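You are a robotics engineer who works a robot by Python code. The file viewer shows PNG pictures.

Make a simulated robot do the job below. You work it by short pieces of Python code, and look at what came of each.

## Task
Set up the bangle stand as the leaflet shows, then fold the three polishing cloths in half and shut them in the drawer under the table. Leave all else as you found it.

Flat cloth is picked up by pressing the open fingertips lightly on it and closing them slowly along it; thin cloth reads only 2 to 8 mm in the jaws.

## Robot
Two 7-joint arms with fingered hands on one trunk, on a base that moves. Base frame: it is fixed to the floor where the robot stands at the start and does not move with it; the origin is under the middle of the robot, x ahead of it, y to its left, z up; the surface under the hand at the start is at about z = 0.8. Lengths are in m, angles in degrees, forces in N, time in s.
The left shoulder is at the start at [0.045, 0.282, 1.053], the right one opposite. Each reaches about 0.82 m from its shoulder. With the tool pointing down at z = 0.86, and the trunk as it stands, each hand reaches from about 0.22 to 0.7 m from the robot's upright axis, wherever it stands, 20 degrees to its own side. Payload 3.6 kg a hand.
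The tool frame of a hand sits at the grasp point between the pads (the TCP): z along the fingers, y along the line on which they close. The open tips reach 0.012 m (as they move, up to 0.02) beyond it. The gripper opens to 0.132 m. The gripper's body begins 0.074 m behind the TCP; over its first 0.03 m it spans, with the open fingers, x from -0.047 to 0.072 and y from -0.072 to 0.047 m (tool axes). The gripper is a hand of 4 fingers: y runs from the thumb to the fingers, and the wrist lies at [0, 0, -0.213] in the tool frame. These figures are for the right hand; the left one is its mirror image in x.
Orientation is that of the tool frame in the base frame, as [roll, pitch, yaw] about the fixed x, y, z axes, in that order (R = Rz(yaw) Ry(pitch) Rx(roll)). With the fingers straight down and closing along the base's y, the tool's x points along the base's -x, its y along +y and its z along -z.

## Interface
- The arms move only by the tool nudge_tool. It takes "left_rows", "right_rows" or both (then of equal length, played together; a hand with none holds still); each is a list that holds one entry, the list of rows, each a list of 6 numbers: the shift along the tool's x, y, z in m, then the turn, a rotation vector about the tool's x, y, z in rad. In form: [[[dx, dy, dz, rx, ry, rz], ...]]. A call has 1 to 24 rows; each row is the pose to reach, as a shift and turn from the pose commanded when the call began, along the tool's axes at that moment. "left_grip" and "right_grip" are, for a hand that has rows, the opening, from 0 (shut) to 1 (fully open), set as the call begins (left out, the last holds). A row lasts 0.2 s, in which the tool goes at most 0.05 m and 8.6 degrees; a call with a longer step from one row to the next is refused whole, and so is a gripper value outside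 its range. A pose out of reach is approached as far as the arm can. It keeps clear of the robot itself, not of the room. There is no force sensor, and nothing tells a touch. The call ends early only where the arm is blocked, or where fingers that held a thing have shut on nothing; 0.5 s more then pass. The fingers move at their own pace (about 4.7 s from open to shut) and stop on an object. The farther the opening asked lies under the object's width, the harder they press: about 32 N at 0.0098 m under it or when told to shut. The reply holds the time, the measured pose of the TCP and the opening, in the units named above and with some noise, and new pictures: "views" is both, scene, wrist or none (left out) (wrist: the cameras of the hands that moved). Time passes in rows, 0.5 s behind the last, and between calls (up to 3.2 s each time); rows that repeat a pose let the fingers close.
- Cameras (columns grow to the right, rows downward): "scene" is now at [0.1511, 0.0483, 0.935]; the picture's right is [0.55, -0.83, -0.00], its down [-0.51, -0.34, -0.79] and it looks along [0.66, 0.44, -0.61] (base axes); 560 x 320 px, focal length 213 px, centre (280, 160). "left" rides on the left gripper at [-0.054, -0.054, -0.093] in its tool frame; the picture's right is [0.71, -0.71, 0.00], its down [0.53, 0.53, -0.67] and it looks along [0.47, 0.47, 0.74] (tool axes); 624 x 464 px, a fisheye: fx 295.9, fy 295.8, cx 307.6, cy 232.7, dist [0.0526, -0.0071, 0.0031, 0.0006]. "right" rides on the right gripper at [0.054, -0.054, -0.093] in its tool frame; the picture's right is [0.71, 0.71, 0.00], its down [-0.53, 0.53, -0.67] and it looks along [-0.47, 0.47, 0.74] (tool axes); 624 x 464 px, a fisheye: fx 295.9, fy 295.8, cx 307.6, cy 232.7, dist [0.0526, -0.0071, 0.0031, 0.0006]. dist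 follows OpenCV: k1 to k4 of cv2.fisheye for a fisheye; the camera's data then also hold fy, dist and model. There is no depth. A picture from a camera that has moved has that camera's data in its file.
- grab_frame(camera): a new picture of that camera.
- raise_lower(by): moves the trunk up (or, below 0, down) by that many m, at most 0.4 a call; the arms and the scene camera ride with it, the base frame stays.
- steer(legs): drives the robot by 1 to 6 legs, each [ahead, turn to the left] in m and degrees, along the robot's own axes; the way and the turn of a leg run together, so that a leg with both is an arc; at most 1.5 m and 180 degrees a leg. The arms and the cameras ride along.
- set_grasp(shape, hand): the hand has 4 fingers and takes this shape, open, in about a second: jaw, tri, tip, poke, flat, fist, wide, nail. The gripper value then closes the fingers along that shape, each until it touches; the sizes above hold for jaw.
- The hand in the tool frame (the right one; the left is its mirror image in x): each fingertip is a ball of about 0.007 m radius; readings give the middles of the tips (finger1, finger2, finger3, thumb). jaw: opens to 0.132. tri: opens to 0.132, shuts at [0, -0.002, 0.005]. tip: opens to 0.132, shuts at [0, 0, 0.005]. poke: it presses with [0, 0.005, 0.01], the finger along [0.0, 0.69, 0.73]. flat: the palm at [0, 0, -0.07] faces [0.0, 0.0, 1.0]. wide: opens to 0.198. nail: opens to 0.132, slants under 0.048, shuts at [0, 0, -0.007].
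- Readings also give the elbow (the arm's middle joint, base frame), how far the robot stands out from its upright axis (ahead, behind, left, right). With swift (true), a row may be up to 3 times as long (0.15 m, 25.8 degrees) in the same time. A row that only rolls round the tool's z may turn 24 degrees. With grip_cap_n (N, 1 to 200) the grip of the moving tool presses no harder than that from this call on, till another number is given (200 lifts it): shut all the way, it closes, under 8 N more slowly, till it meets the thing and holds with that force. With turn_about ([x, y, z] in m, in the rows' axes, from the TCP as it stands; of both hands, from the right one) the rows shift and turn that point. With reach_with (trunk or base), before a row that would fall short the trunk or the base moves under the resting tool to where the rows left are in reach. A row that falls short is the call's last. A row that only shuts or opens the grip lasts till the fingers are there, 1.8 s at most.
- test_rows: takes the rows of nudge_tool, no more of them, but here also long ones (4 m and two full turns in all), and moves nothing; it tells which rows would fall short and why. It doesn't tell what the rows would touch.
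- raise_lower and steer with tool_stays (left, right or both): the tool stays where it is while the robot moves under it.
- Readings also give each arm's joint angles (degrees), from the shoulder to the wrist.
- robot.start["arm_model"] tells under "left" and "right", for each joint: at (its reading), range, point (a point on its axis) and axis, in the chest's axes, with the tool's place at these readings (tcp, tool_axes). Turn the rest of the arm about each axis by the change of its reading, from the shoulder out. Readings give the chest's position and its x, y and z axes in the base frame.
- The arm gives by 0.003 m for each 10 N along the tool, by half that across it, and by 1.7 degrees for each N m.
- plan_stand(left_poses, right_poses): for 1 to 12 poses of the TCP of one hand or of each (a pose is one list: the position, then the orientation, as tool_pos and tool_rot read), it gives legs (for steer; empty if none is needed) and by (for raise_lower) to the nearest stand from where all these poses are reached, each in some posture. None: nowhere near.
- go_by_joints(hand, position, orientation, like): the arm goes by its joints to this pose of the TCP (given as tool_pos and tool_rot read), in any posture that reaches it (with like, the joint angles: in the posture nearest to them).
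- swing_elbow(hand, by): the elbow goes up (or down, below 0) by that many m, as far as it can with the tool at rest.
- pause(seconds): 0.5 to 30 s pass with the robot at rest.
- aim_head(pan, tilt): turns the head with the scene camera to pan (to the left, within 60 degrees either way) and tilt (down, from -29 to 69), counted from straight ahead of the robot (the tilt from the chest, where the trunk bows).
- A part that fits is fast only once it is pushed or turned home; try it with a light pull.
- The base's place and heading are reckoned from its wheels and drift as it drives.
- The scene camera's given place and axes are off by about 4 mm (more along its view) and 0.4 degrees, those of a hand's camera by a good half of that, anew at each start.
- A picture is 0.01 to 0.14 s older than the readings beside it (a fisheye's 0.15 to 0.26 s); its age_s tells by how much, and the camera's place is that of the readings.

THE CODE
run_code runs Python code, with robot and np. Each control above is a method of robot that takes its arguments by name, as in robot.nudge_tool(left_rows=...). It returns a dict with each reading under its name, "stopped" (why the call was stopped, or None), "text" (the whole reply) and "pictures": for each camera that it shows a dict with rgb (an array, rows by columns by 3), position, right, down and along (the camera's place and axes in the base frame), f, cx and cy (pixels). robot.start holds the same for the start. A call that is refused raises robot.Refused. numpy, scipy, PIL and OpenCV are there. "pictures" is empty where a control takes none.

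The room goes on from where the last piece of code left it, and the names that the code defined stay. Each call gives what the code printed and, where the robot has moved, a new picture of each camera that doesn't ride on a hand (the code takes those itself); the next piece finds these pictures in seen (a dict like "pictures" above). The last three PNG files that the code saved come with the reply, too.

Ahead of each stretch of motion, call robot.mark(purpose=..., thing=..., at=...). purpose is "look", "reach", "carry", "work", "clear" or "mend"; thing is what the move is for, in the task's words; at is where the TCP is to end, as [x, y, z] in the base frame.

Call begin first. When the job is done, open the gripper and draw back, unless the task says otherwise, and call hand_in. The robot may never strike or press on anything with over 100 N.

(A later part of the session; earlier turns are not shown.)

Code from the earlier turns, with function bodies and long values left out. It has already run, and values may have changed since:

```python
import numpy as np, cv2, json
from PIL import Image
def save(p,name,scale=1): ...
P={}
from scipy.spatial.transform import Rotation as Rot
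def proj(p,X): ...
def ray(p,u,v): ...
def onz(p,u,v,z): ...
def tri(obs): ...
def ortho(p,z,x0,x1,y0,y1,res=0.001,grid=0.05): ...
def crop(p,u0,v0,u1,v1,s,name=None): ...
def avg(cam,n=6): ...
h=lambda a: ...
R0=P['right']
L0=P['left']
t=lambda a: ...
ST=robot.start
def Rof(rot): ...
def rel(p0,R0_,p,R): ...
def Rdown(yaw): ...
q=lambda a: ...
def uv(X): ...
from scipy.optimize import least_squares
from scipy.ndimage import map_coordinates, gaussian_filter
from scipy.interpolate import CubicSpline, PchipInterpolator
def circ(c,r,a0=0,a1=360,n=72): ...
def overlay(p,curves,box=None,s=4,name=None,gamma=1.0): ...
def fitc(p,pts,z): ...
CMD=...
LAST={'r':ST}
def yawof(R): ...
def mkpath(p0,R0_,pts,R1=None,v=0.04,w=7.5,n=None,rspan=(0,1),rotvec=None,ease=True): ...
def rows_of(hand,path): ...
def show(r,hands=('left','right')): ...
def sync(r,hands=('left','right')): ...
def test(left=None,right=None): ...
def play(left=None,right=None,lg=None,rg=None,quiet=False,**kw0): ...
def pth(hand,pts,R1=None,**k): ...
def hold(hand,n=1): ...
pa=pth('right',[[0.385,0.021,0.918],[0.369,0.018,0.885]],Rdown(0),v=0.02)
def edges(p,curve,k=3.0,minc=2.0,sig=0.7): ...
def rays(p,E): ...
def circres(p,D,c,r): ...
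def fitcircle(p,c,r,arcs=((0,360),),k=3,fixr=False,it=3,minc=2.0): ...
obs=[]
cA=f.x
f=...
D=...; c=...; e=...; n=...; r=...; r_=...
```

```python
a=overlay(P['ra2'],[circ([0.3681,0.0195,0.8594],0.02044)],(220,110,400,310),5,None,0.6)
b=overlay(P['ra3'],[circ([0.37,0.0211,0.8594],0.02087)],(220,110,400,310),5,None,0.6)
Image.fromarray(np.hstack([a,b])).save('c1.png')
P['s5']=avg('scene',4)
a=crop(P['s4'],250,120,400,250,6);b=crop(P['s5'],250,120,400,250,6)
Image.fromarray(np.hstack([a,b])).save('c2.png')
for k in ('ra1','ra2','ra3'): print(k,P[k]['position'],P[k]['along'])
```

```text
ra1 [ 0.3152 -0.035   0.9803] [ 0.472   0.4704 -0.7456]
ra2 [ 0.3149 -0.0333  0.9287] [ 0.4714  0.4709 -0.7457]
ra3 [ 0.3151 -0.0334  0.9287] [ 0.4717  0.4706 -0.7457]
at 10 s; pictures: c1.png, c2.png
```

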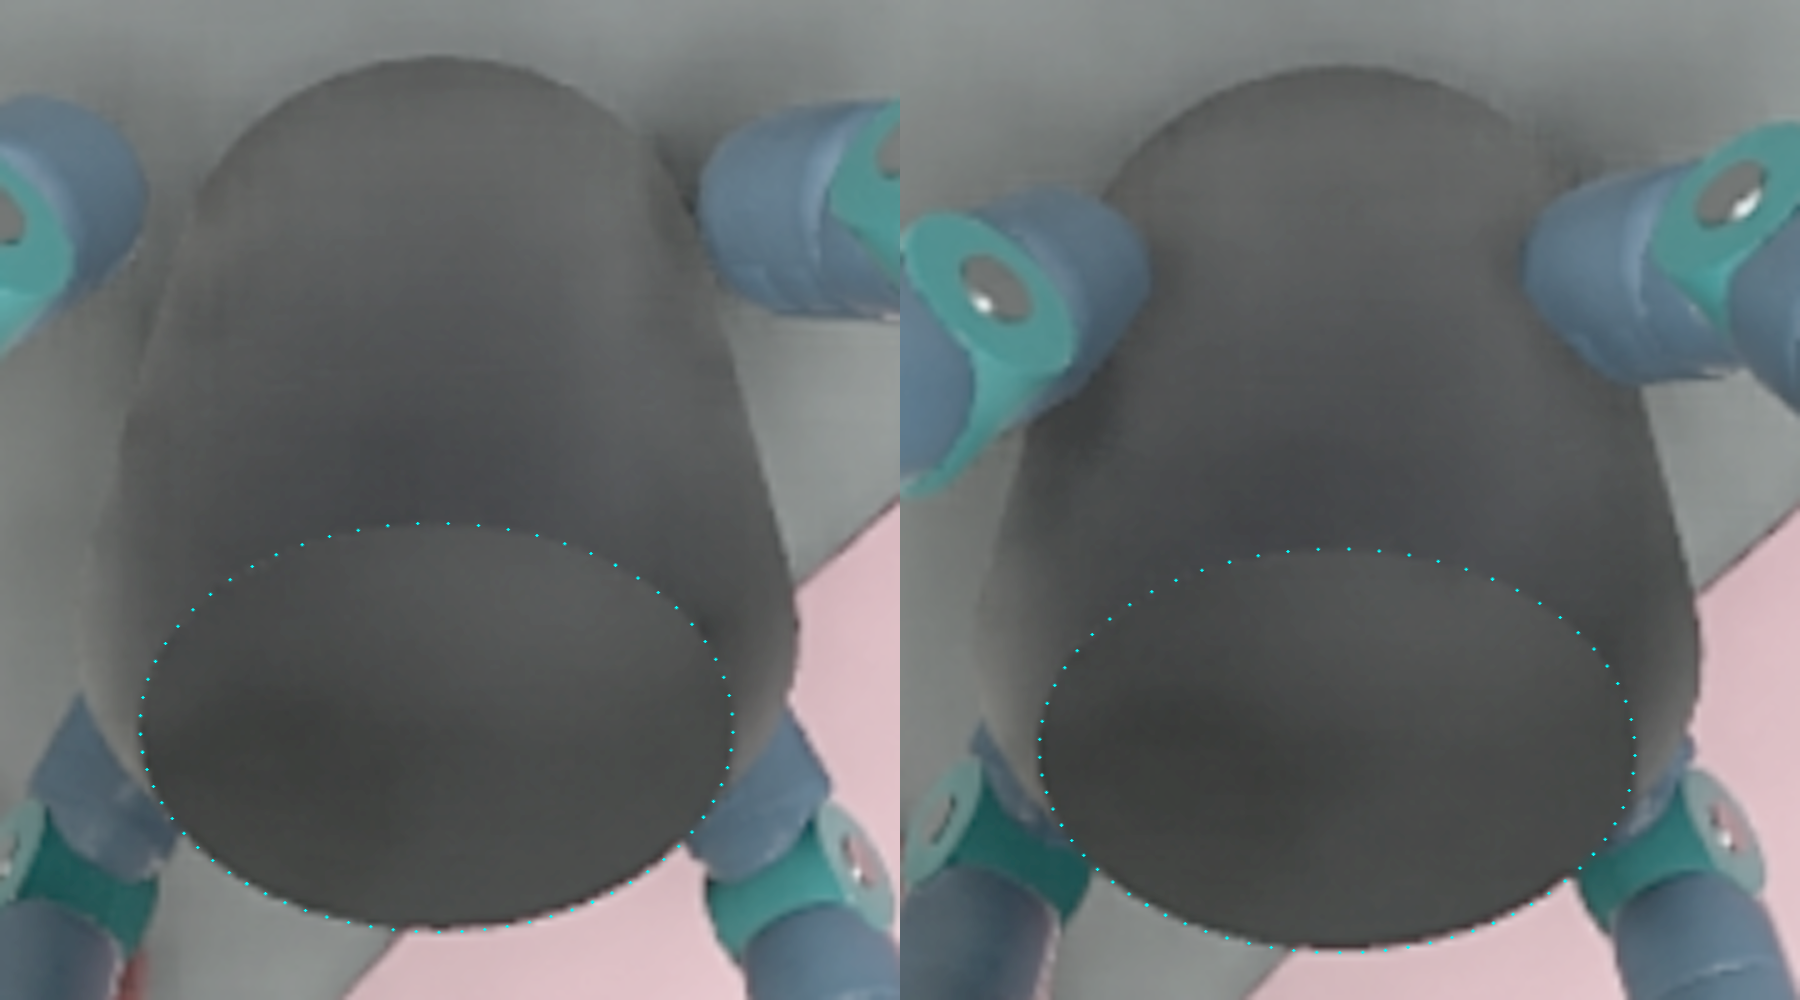

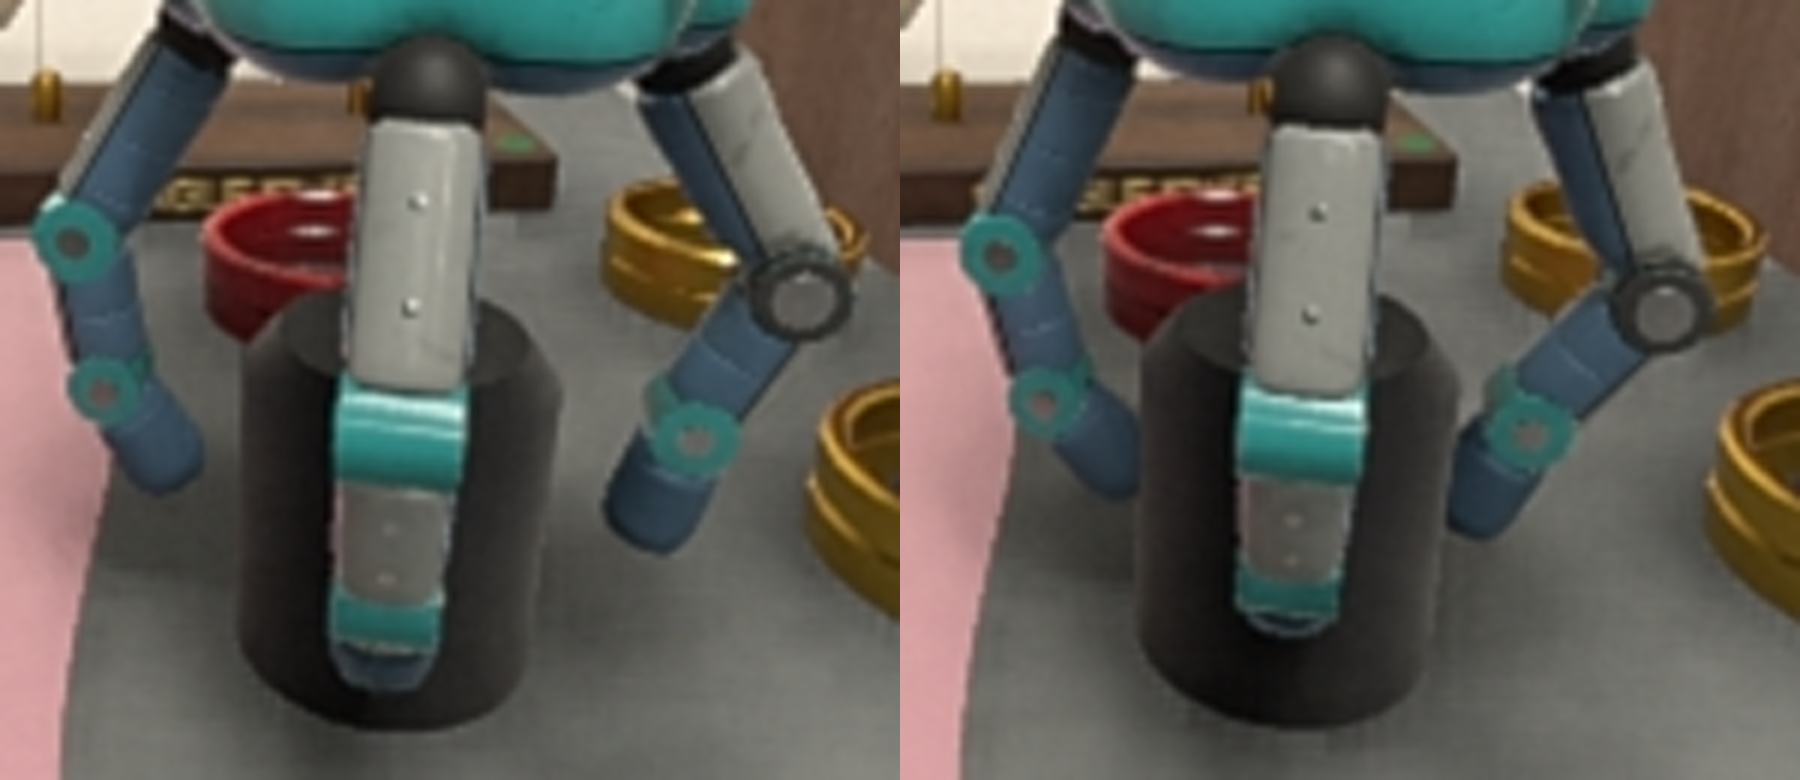

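```python
robot.mark(purpose="carry",thing="near post",at=[0.385,0.015,0.945])
pa=pth('right',[[0.3697,0.020,0.865],[0.385,0.015,0.945]],Rdown(59),rspan=(0.15,1),v=0.03)
print(len(pa),test(right=pa))
r=play(right=pa)
rb=r
robot.mark(purpose="carry",thing="near post",at=[0.50,0.015,0.945])
r=robot.steer(legs=[[0.115,0]]);LAST['r']=r
print(r['text'])
```

```text
12 True
right [0.3841, 0.0149, 0.9474] [179.9, -0.1, -121.0] err mm [-0.9 -0.1  2.4] deg [-0.   0.1 -0. ] grip 0.0476 q [99.4, 24.5, -63.9, 95.7, 97.9, -98.8, -56.4]
  t 13.0 stopped None
clock: 14.8
left_tool_pos: [0.4555, 0.4185, 0.9296]
left_tool_rot: [-180.0, 0.1, -179.6]
left_grip_width: 0.1318
left_shape: jaw
left_fingertips: [[-0.0732, 0.0005, 0.0051], [-0.0007, 0.0736, 0.0055], [0.0736, 0.0, 0.0053], [-0.0003, -0.0728, 0.0054]]
left_joint angles: [28.3, 95.1, -7.9, 123.9, 103.4, -98.7, 132.4]
left_elbow: [0.224, 0.5872, 1.0929]
right_tool_pos: [0.5014, 0.0157, 0.9466]
right_tool_rot: [179.9, -0.1, -121.1]
right_grip_width: 0.0476
right_shape: jaw
right_fingertips: [[0.0296, 0.0001, 0.0036], [-0.001, 0.0312, 0.005], [-0.0303, -0.0002, 0.0042], [0.0001, -0.0282, 0.0043]]
right_joint angles: [99.3, 24.5, -63.9, 95.7, 97.8, -98.8, -56.3]
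right_elbow: [0.4849, -0.2688, 1.1141]
trunk travel left (down, up): [-0.329, 0.347]
robot x, y, heading: [0.1188, 0.0008, 0.1]
stands out: [0.45, 0.26, 0.66, 0.35]
chest position: [0.1337, 0.0009, 1.0514]
chest axes: [[0.9971, -0.0003, -0.0765], [0.0003, 1.0, -0.0001], [0.0765, 0.0, 0.9971]]
head pan, tilt: [12.0, 22.0]
at 15 s; pictures: scene
```

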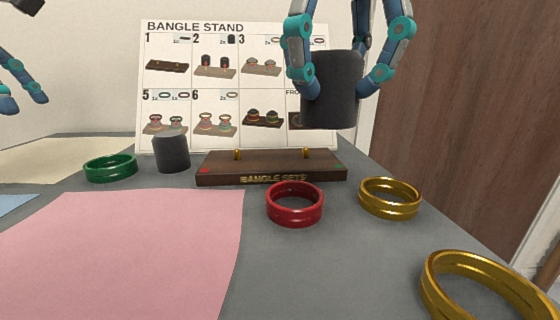

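```python
def ride(rb,ra):
    for hd in ('left','right'):
        Rb,Ra=Rof(rb[hd+'_tool_rot']),Rof(ra[hd+'_tool_rot'])
        dyaw=Rot.from_matrix(Ra@Rb.T).as_rotvec()[2];Z=Rot.from_rotvec([0,0,dyaw]).as_matrix()
        CMD[hd]=(np.array(ra[hd+'_tool_pos'])+Z@(CMD[hd][0]-np.array(rb[hd+'_tool_pos'])),Z@CMD[hd][1])
ride(rb,r);show(r)
P['rb1']=avg('right',4);P['sb1']=avg('scene',8);P['lb1']=avg('left',4)
save(P['rb1'],'c1.png',2);crop(P['sb1'],125,10,385,200,6,'c2.png');save(P['lb1'],'c3.png',2)
```

```text
left [0.4555, 0.4185, 0.9296] [-180.0, 0.1, -179.6] err mm [-0.1 -0.4 -0.3] deg [0. 0. 0.] grip 0.1318 q [28.3, 95.1, -7.9, 123.9, 103.4, -98.7, 132.4]
right [0.5014, 0.0157, 0.9466] [179.9, -0.1, -121.1] err mm [-0.9 -0.1  2.4] deg [-0.   0.1 -0. ] grip 0.0476 q [99.3, 24.5, -63.9, 95.7, 97.8, -98.8, -56.3]
  t 14.8 stopped None
at 15 s; pictures: c1.png, c2.png, c3.png
```

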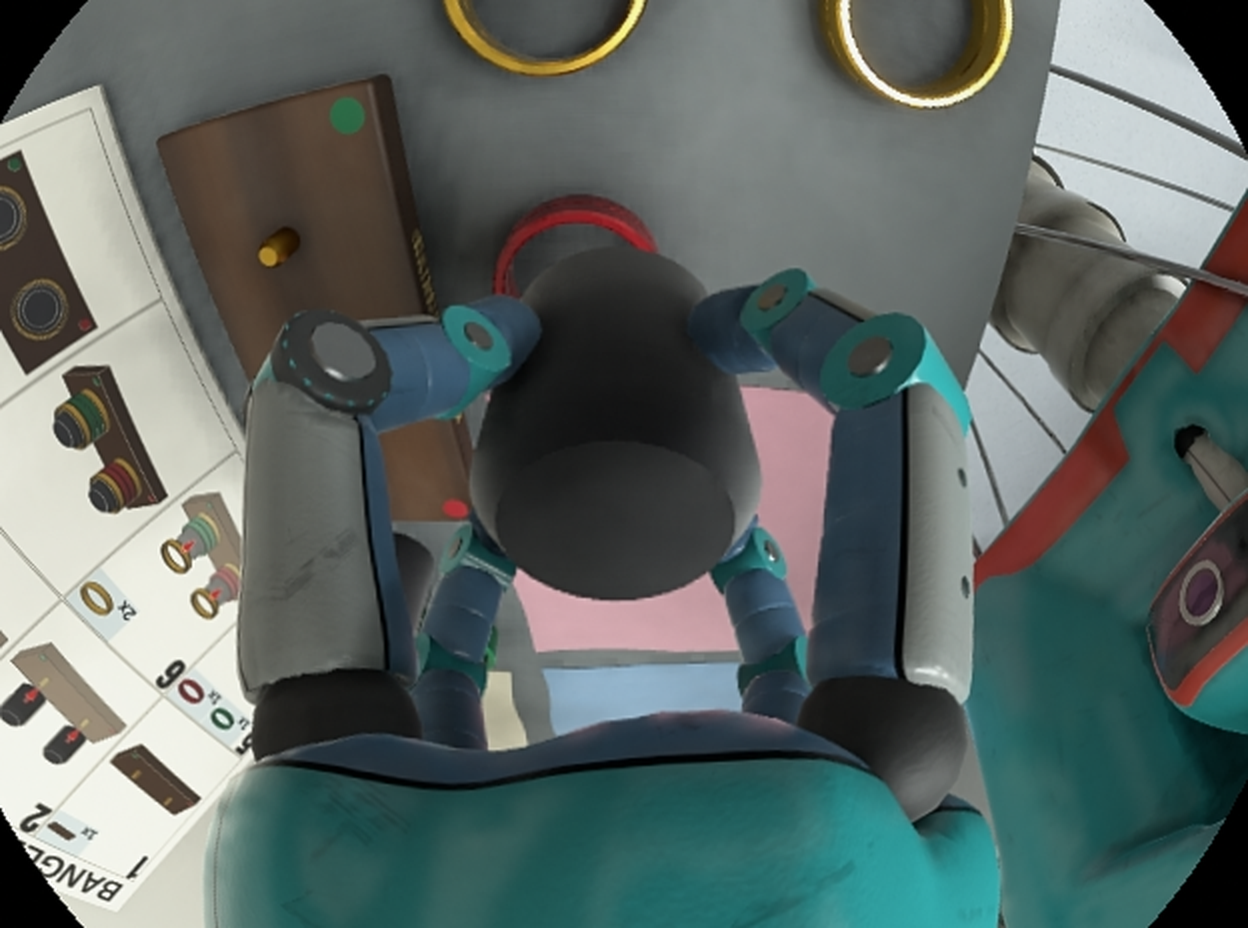

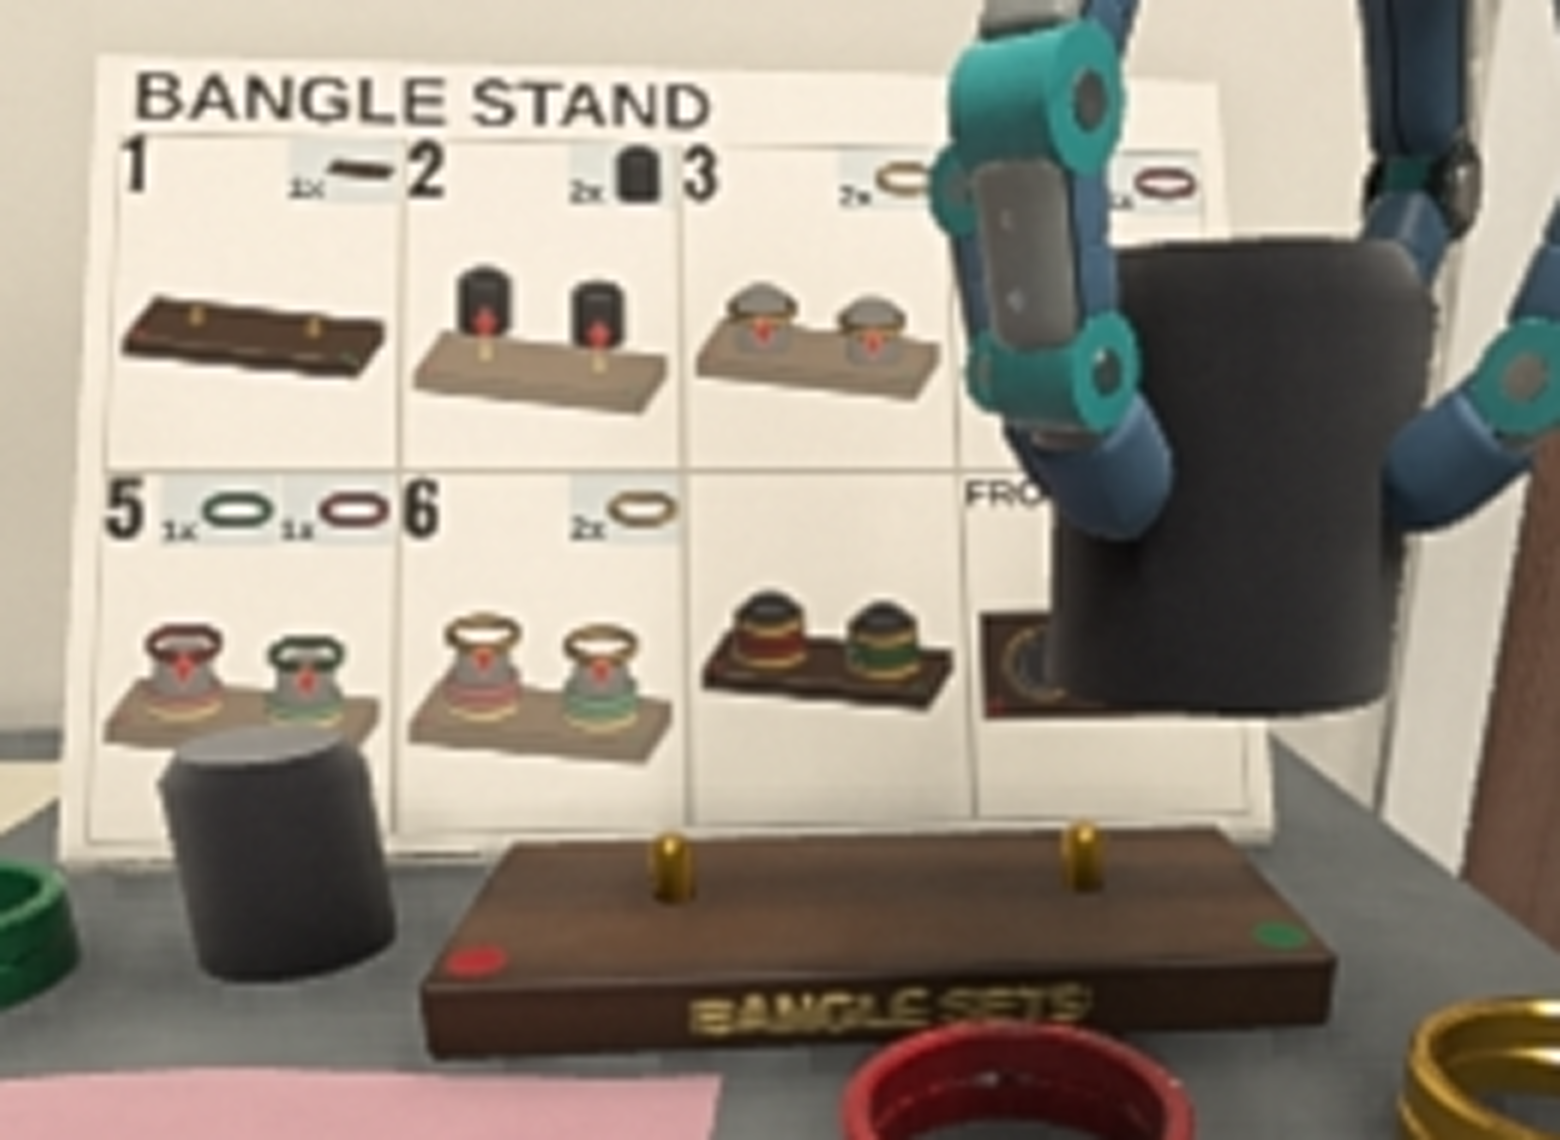

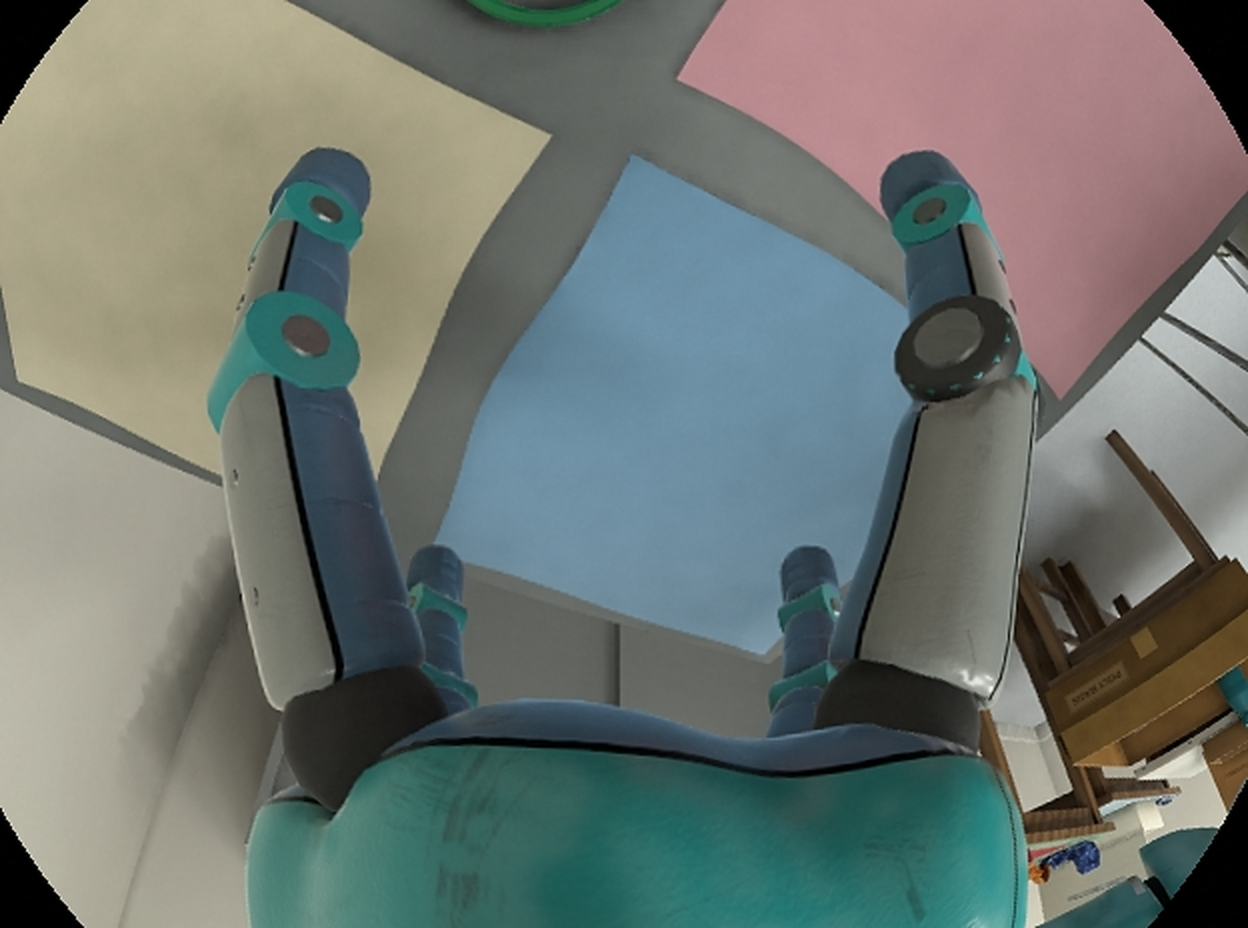

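```python
RB1=P['rb1'];SB1=P['sb1']
sx=lambda a:125+(a+.5)/6-.5; sy=lambda a:10+(a+.5)/6-.5
print('gdot',tri([(RB1,h(347),h(116)),(SB1,sx(1279),sy(937))]))
print('rdot',tri([(RB1,h(456),h(509)),(SB1,sx(476),sy(961))]))
print('pegtop',tri([(RB1,h(268),h(257)),(SB1,sx(1084),sy(824))]))
for z in (0.836,0.84): print(onz(RB1,h(268),h(257),z))
for z in (0.818,0.822): print(onz(RB1,h(286),h(240),z),onz(RB1,h(347),h(116),z),onz(RB1,h(456),h(509),z))
robot.mark(purpose="carry",thing="near post",at=[0.627,0.047,0.945])
pa=pth('right',[[0.627,0.047,0.945]],v=0.035)
if test(right=pa):
    r=play(right=pa)
    P['rb2']=avg('right',6);P['sb2']=avg('scene',6)
    save(P['rb2'],'c1.png',2)
```

```text
gdot (array([ 0.6065, -0.0074,  0.8254]), [[-1.3, 3.7], [1.7, 0.7]])
rdot (array([0.5487, 0.1895, 0.823 ]), [[-0.5, 4.6], [2.5, 2.3]])
pegtop (array([0.6307, 0.0462, 0.8438]), [[-1.3, 5.2], [2.0, 1.3]])
[0.6336 0.0456 0.836 ]
[0.6314 0.0436 0.84  ]
[0.6345 0.0457 0.818 ] [ 0.6086 -0.0086  0.818 ] [0.5493 0.1875 0.818 ]
[0.6324 0.0439 0.822 ] [ 0.607  -0.0095  0.822 ] [0.5487 0.1831 0.822 ]
right [0.6253, 0.0467, 0.9467] [180.0, 0.0, -121.1] err mm [-1.7 -0.3  1.7] deg [0. 0. 0.] grip 0.0476 q [103.7, 11.8, -66.0, 54.4, 92.3, -99.0, -84.8]
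  t 16.7 stopped None
at 17 s; pictures: scene, c1.png
```

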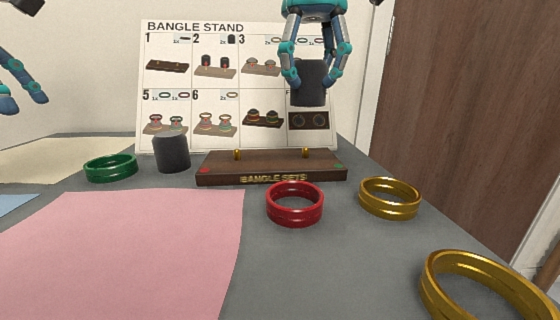

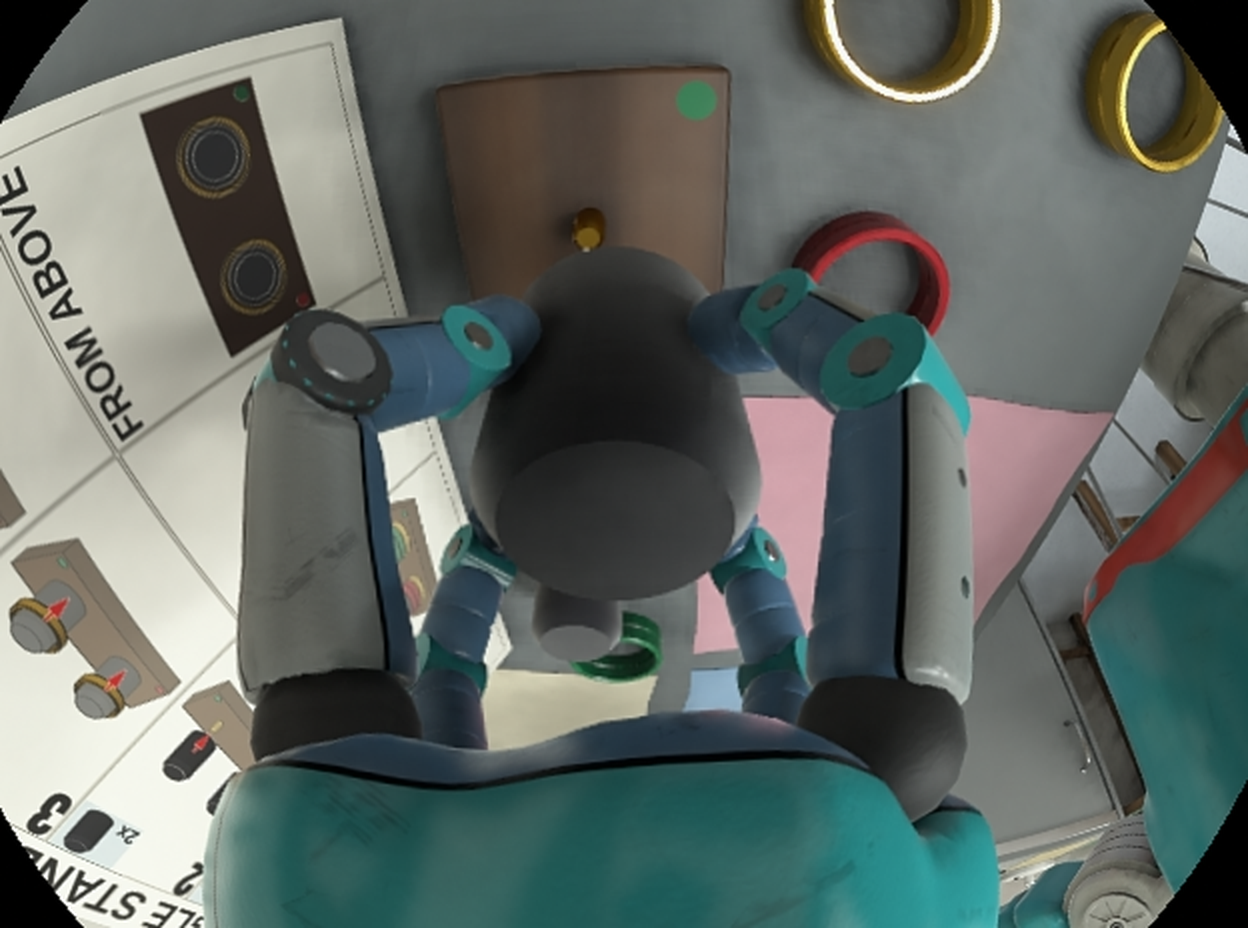

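```python
RB2=P['rb2'];SB2=P['sb2']
def blob(p,u,v,rad,fn):
    im=p['rgb'].astype(float);u0,v0=int(u-rad),int(v-rad);sub=im[v0:v0+2*rad+1,u0:u0+2*rad+1];m=fn(sub)
    lo,hi=np.percentile(m,15),np.percentile(m,97);m=np.clip(((m-lo)/(hi-lo)-0.25)/0.5,0,1)
    yy,xx=np.mgrid[:m.shape[0],:m.shape[1]];return u0+(m*xx).sum()/m.sum(),v0+(m*yy).sum()/m.sum()
gr=lambda s:s[...,1]-s[...,0]
g1=blob(RB1,h(347),h(116),14,gr);g2=blob(RB2,h(697),h(101),14,gr);print(g1,g2)
print('gdot',tri([(RB1,*g1),(RB2,*g2)]))
a=crop(RB1,120,105,160,145,16);b=crop(RB2,275,95,315,135,16)
Image.fromarray(np.hstack([a,b])).save('c1.png')
crop(SB2,270,40,350,180,8,'c2.png')
# held post in the told tool frame
def cam_in_tool(hand):
    sg=1 if hand=='right' else -1
    return sg
def toolpose(p,hand):
    # tool pose from the camera's told pose
    Rc=np.stack([p['right'],p['down'],p['along']],1);R=Rc@CT[hand][1].T
    return p['position']-R@CT[hand][0],R
CT={}
for hd,p in (('left',L0),('right',R0)):
    Rt=Rof(ST[hd+'_tool_rot']);pt=np.array(ST[hd+'_tool_pos']);Rc=np.stack([p['right'],p['down'],p['along']],1)
    CT[hd]=(Rt.T@(p['position']-pt),Rt.T@Rc);print(hd,CT[hd])
print(toolpose(RB2,'right'))
```

```text
(np.float64(173.17941024314536), np.float64(57.32353854112778)) (np.float64(347.7637299191702), np.float64(49.728602394506005))
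gdot (array([ 0.6095, -0.0076,  0.8155]), [[0.1, 1.0], [0.1, -1.1]])
left (array([-0.0528, -0.0539, -0.0928]), array([[ 0.7068,  0.5262,  0.4729],
       [-0.7075,  0.5265,  0.4714],
       [-0.0009, -0.6677,  0.7444]]))
right (array([ 0.0538, -0.0533, -0.0932]), array([[ 0.7072, -0.5267, -0.4717],
       [ 0.707 ,  0.5271,  0.4715],
       [ 0.0004, -0.667 ,  0.7452]]))
(array([0.6257, 0.0471, 0.9468]), array([[-0.5166, -0.8562, -0.0017],
       [-0.8562,  0.5166,  0.0009],
       [-0.    ,  0.0019, -1.    ]]))
at 17 s; pictures: c1.png, c2.png
```

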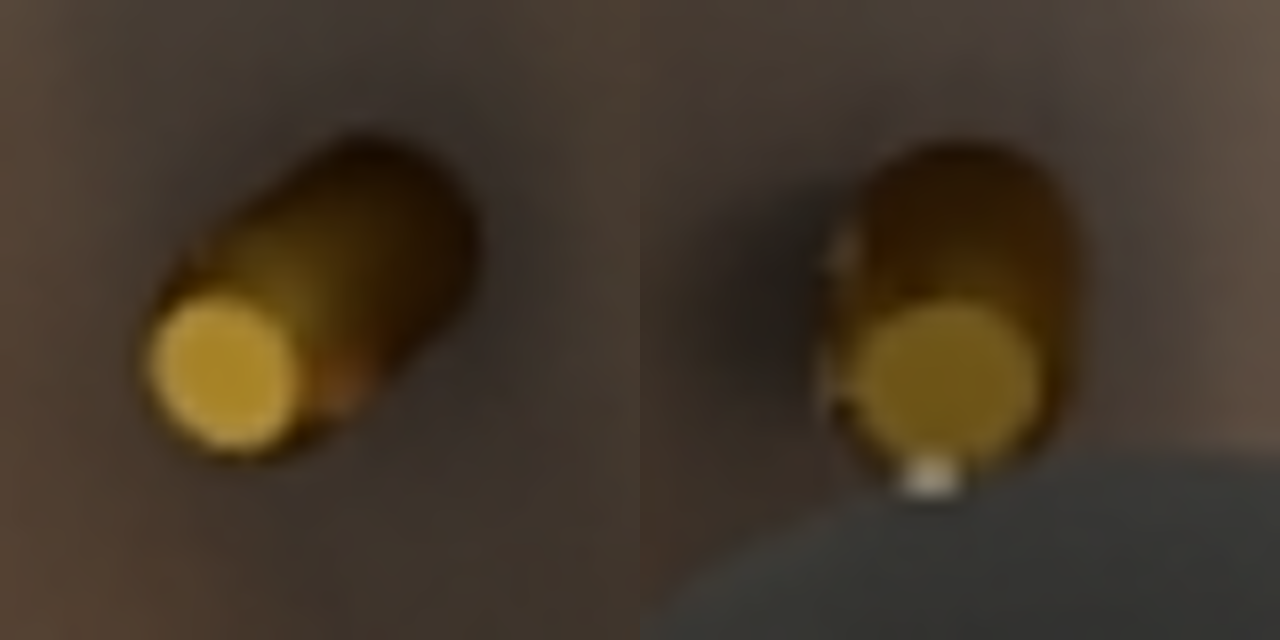

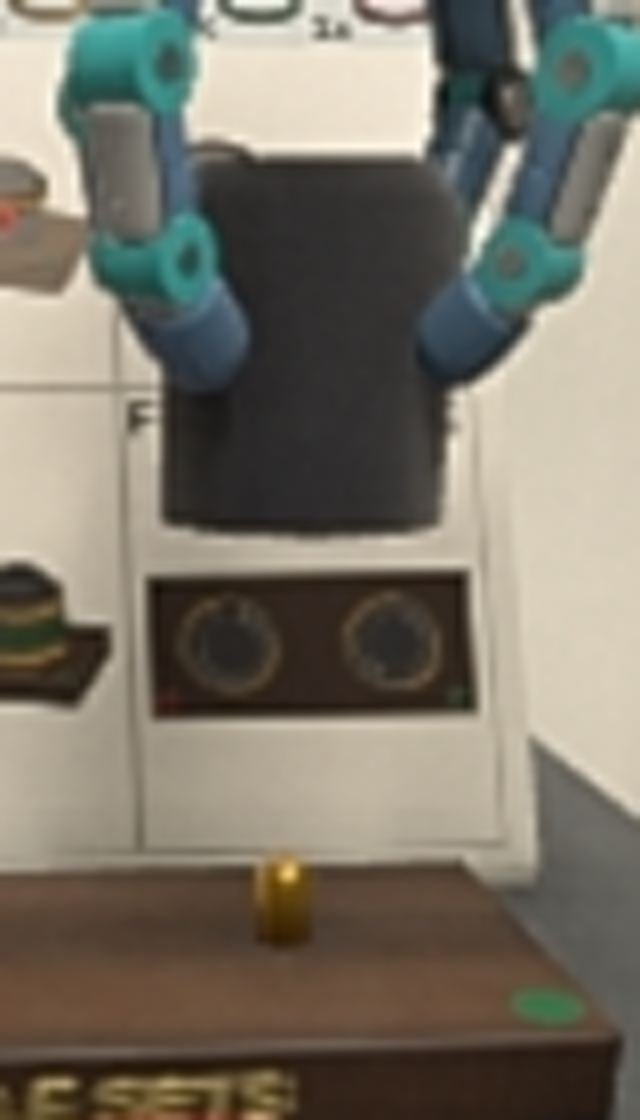

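```python
p1=(120+(224+.5)/16-.5,105+(374+.5)/16-.5);p2=(275+(947-640+.5)/16-.5,95+(385+.5)/16-.5)
Xp,e=tri([(RB1,*p1),(RB2,*p2)]);print('peg top',Xp,e)
for z in (0.834,0.837,0.84):print(z,onz(RB2,*p2,z))
def az(p,u,v): d=ray(p,u,v);return np.degrees(np.arctan2(d[1],d[0]))
def subedge(p,v,u0,u1,nv=1):
    row=p['rgb'][v-nv:v+nv+1,u0:u1].astype(float).mean(0);g=np.linalg.norm(np.diff(row,axis=0),axis=1);i=np.argmax(g);a,b=max(0,i-2),min(len(g),i+3)
    return u0+0.5+(g[a:b]**2*np.arange(a,b)).sum()/(g[a:b]**2).sum()
for v in (96,100,103):
    a,b=subedge(SB2,v,287,294),subedge(SB2,v,321,328);A,B=az(SB2,a,v),az(SB2,b,v);print(v,a,b,(A+B)/2,A-B)
for v in (152,155):
    a,b=subedge(SB2,v,299,305),subedge(SB2,v,306,312);A,B=az(SB2,a,v),az(SB2,b,v);print(v,a,b,(A+B)/2,A-B)
print(SB2['position'],np.hypot(*(Xp[:2]-SB2['position'][:2])))
# held post by the hand camera
tp,tR=toolpose(RB2,'right')
ct,rt,e,n,D=fitcircle(RB2,tp+[0,0,0.0245],0.0205,k=6);print('top',ct,rt,e,n,ct-tp)
azc=np.degrees(np.arctan2(*(RB2['position']-tp)[[1,0]]))
for rr in (0.025,0.026,0.027):
  for zb in (-0.034,-0.037):
    cb,rb_,e,n,D=fitcircle(RB2,tp+[0,0,zb],rr,arcs=((azc-55,azc+55),),k=8,fixr=True);print('bot',rr,cb,e,n,cb-tp)
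cb,rb_,e,n,D=fitcircle(RB2,tp+[0,0,zb],rr,arcs=((azc-55,azc+55),),k=8);print('bot free',rb_,cb,e,n,cb-tp)
overlay(RB2,[circ(ct,rt),circ(cb,rb_)],(220,90,400,310),5,'c1.png',0.6)
```

```text
peg top [0.6354 0.0478 0.8332] [[0.1, 1.2], [0.0, -1.3]]
0.834 [0.6352 0.0484 0.834 ]
0.837 [0.6353 0.0473 0.837 ]
0.84 [0.6355 0.0462 0.84  ]
96 289.6507390127952 325.34435550282467 4.9626890394767145 9.090284694875528
100 289.6035883547732 325.1161421747682 4.950451328073077 9.10534680092513
103 289.6259371300802 324.7301422052895 4.960642473572256 9.047608647266552
152 302.3408022055246 308.1584274952919 4.818238941302934 1.63940394603687
155 302.166574009729 308.30916030534354 4.78161832000319 1.7404582237826762
[0.2869 0.0203 0.9603] 0.3495574905360378
top [0.6253 0.0483 0.9713] 0.02075260703848442 0.1332866896431098 87 [-0.0004  0.0012  0.0245]
bot 0.025 [0.626  0.0443 0.9128] 0.12742152462173403 27 [ 0.0003 -0.0028 -0.034 ]
bot 0.025 [0.6257 0.0454 0.9098] 0.19690819694625356 27 [-0.0001 -0.0018 -0.037 ]
bot 0.026 [0.6257 0.0454 0.9128] 0.08430276336768988 27 [ 0.     -0.0017 -0.034 ]
bot 0.026 [0.6255 0.0465 0.9098] 0.09870864677160793 27 [-0.0002 -0.0007 -0.037 ]
bot 0.027 [0.6254 0.0465 0.9128] 0.11985949965652096 27 [-0.0003 -0.0006 -0.034 ]
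bot 0.027 [0.6252 0.0476 0.9098] 0.10947817681898273 27 [-0.0005  0.0004 -0.037 ]
bot free 0.027143727201693453 [0.6252 0.0477 0.9098] 0.10914380760192535 27 [-0.0006  0.0005 -0.037 ]
at 17 s; pictures: c1.png
```

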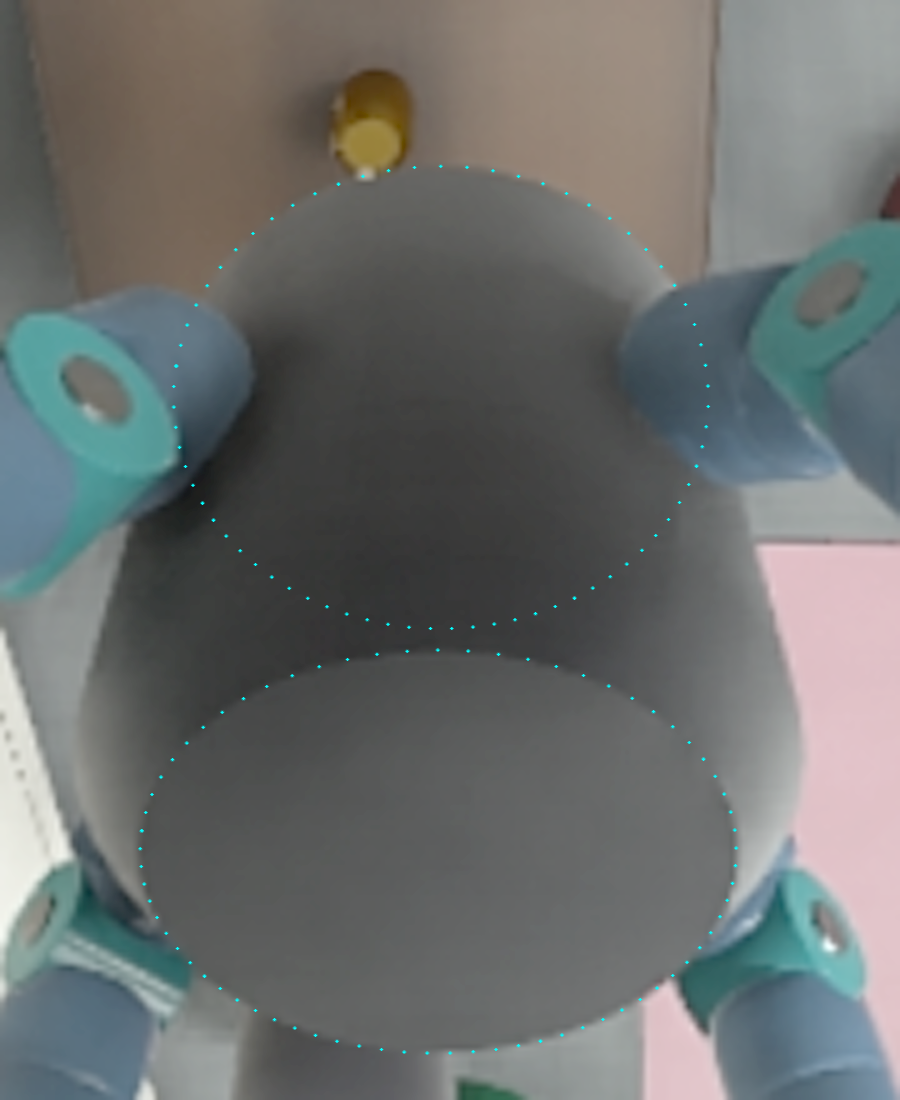

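```python
robot.mark(purpose="carry",thing="near post",at=[0.6365,0.047,0.879])
r=play(right=pth('right',[[0.634,0.047,0.915],[0.6365,0.047,0.879]],v=0.025))
RB3=P['rb3']=avg('right',6);SB3=P['sb3']=avg('scene',6)
G2=onz(RB2,*g2,0.8175);PEG=onz(RB2,*p2,0.8355);print(G2,PEG)
w=proj(RB3,G2);g3=blob(RB3,w[0],w[1],20,gr);print(w,g3,tri([(RB2,*g2),(RB3,*g3)]),onz(RB3,*g3,0.8175))
tp,tR=toolpose(RB3,'right');print('tcp',tp)
crop(SB3,270,80,350,185,8,'c2.png');save(RB3,'c1.png',2)
```

```text
right [0.6352, 0.0471, 0.8807] [179.9, 0.0, -121.1] err mm [-1.3  0.1  1.7] deg [0.1 0.1 0. ] grip 0.0476 q [98.4, 10.0, -70.2, 53.4, 89.8, -92.7, -86.1]
  t 18.2 stopped None
[ 0.6096 -0.007   0.8175] [0.6353 0.0479 0.8355]
[381.1199  70.7172] (np.float64(382.3456937799043), np.float64(70.97179793890321)) (array([ 0.6103, -0.0075,  0.822 ]), [[0.1, -0.2], [-0.2, 0.2]]) [ 0.609  -0.0071  0.8175]
tcp [0.6353 0.0475 0.881 ]
at 18 s; pictures: scene, c2.png, c1.png
```

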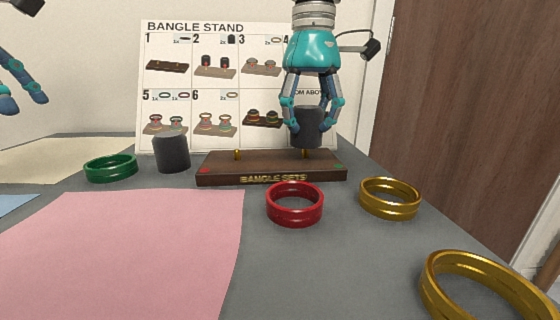

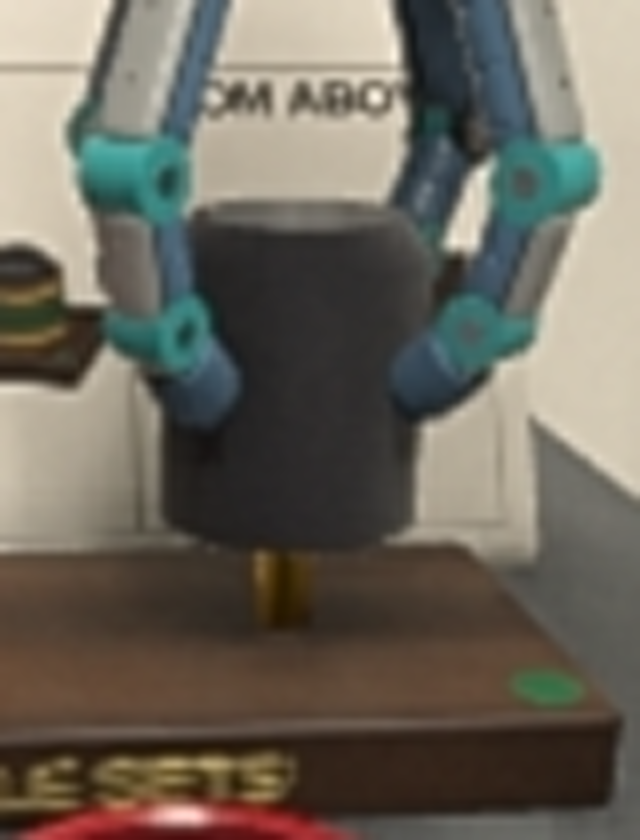

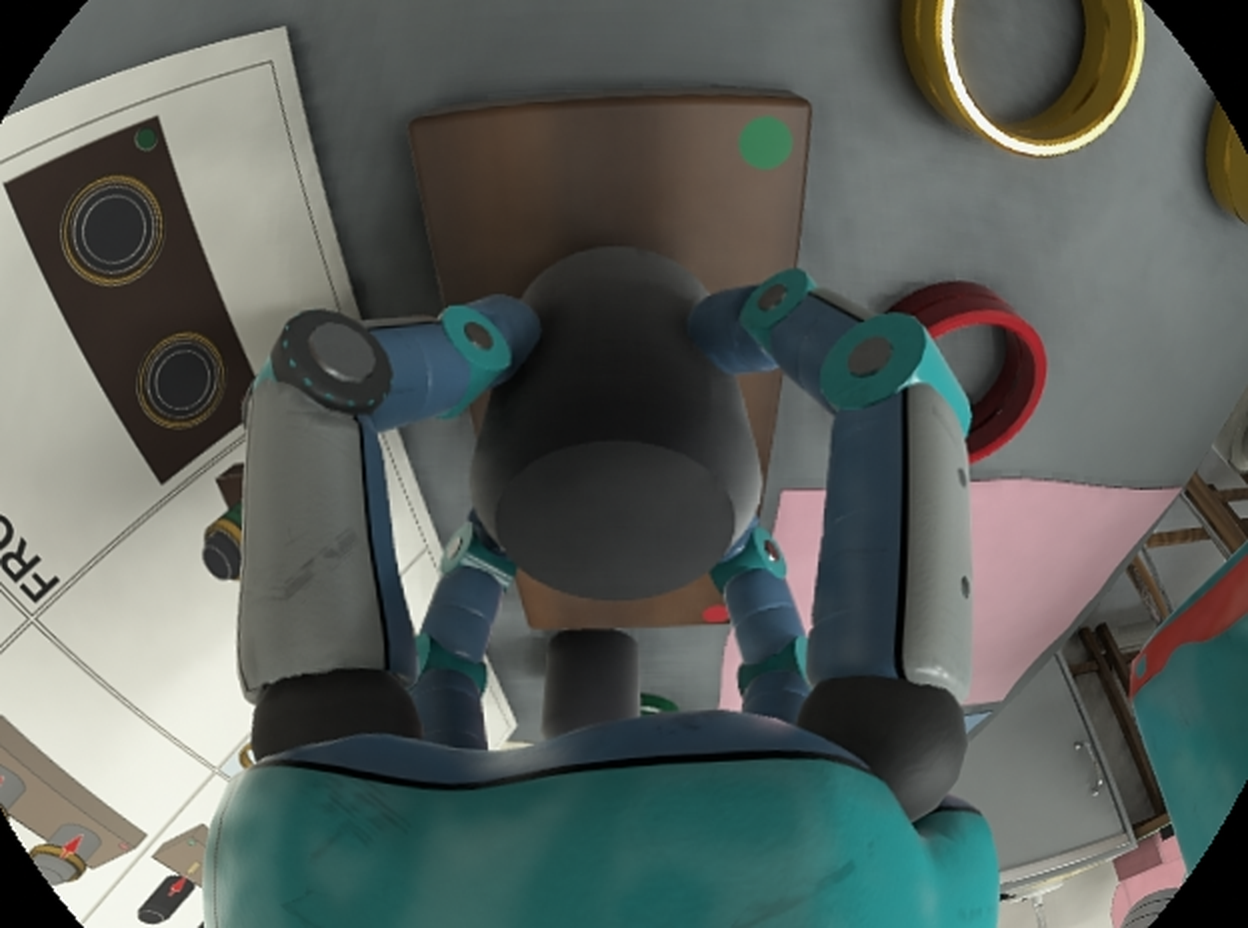

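```python
robot.mark(purpose="work",thing="near post onto the right peg",at=[0.6365,0.047,0.851])
r=play(right=pth('right',[[0.6365,0.047,0.851]],v=0.006))
print(r['right_fingertips'])
RB4=P['rb4']=avg('right',4);SB4=P['sb4']=avg('scene',6)
crop(SB4,270,95,350,190,8,'c2.png');save(RB4,'c1.png',2)
w=proj(RB4,G2);g4=blob(RB4,w[0],w[1],22,gr);print(onz(RB4,*g4,0.8175))
```

```text
right [0.635, 0.0468, 0.8556] [179.9, 0.2, -121.1] err mm [-1.5 -0.2  4.6] deg [ 0.2 -0.   0. ] grip 0.0476 q [95.9, 9.4, -71.0, 53.8, 88.1, -90.7, -85.9]
  t 20.3 stopped None
[[0.0296, 0.0001, 0.0036], [-0.001, 0.0312, 0.005], [-0.0303, -0.0002, 0.0042], [0.0001, -0.0282, 0.0043]]
[ 0.6087 -0.0069  0.8175]
at 20 s; pictures: scene, c2.png, c1.png
```

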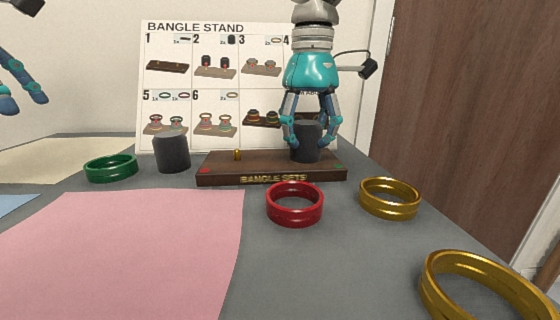

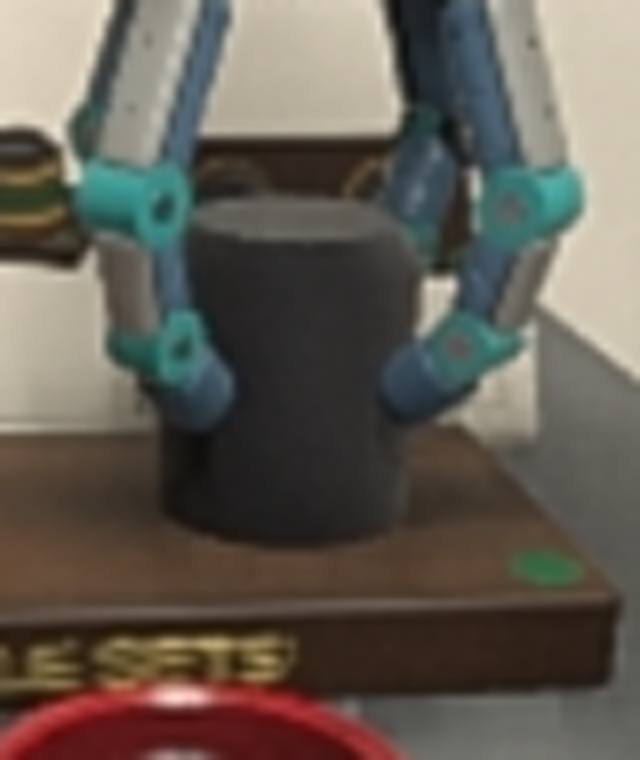

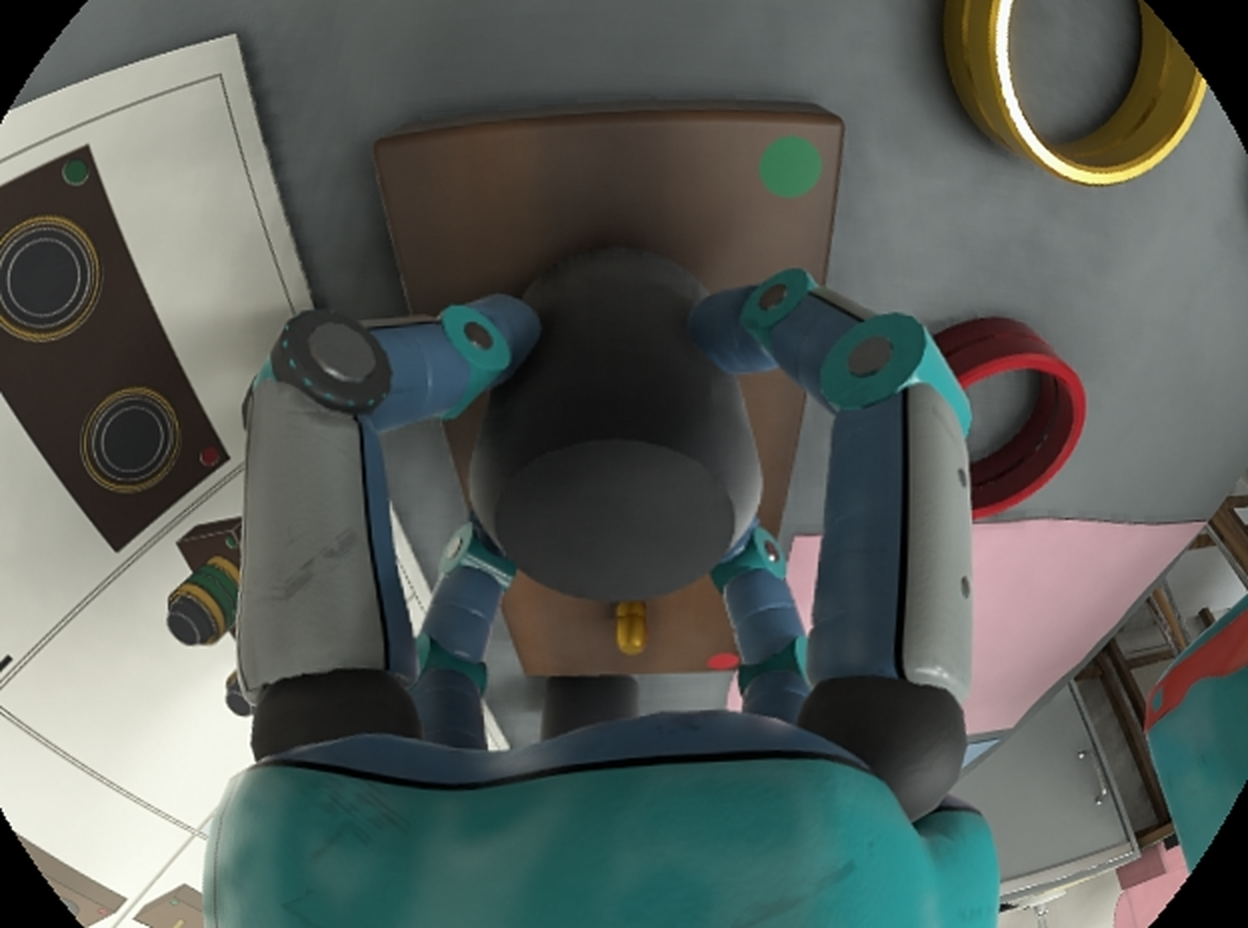

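```python
robot.mark(purpose="work",thing="press the near post home",at=[0.6365,0.047,0.853])
r=play(right=pth('right',[[0.6365,0.047,0.840]],v=0.004))
print(r['right_fingertips'])
RB5=P['rb5']=avg('right',4);SB5=P['sb5']=avg('scene',6)
a=crop(SB4,280,110,335,175,12);b=crop(SB5,280,110,335,175,12)
Image.fromarray(np.hstack([a,b])).save('c2.png')
a=crop(RB4,220,50,420,310,4);b=crop(RB5,220,50,420,310,4)
Image.fromarray(np.hstack([a,b])).save('c1.png')
w=proj(RB5,G2);g5=blob(RB5,w[0],w[1],22,gr);print(onz(RB5,*g5,0.8175),g4,g5)
for p in (RB3,RB4,RB5):
    tp,tR=toolpose(p,'right');ct,rt,e,n,D=fitcircle(p,tp+[0,0,0.0245],0.0205,k=6);print('top',tp,rt,e,n,ct-tp)
```

```text
right [0.6349, 0.0471, 0.8545] [-179.9, 0.4, -121.1] err mm [-1.6  0.1 14.5] deg [ 0.3 -0.3 -0. ] grip 0.0484 q [95.6, 9.3, -70.9, 53.8, 87.7, -90.4, -86.0]
  t 21.5 stopped None
[[0.0296, 0.0001, 0.0036], [0.0002, 0.031, 0.0049], [-0.0295, 0.0007, 0.0044], [0.0, -0.0284, 0.0045]]
[ 0.6089 -0.007   0.8175] (np.float64(394.751513336419), np.float64(82.9361086153539)) (np.float64(395.72630667927695), np.float64(82.6192919216974))
top [0.6353 0.0475 0.881 ] 0.02077178052016269 0.1350945721312075 88 [-0.0005  0.0011  0.0245]
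top [0.6351 0.0474 0.8558] 0.020982210397607167 0.06337318804344391 89 [-0.0004  0.0012  0.0245]
top [0.635  0.0477 0.8549] 0.021239452708661104 0.09100048364599385 88 [-0.0006  0.002   0.0245]
at 22 s; pictures: scene, c2.png, c1.png
```

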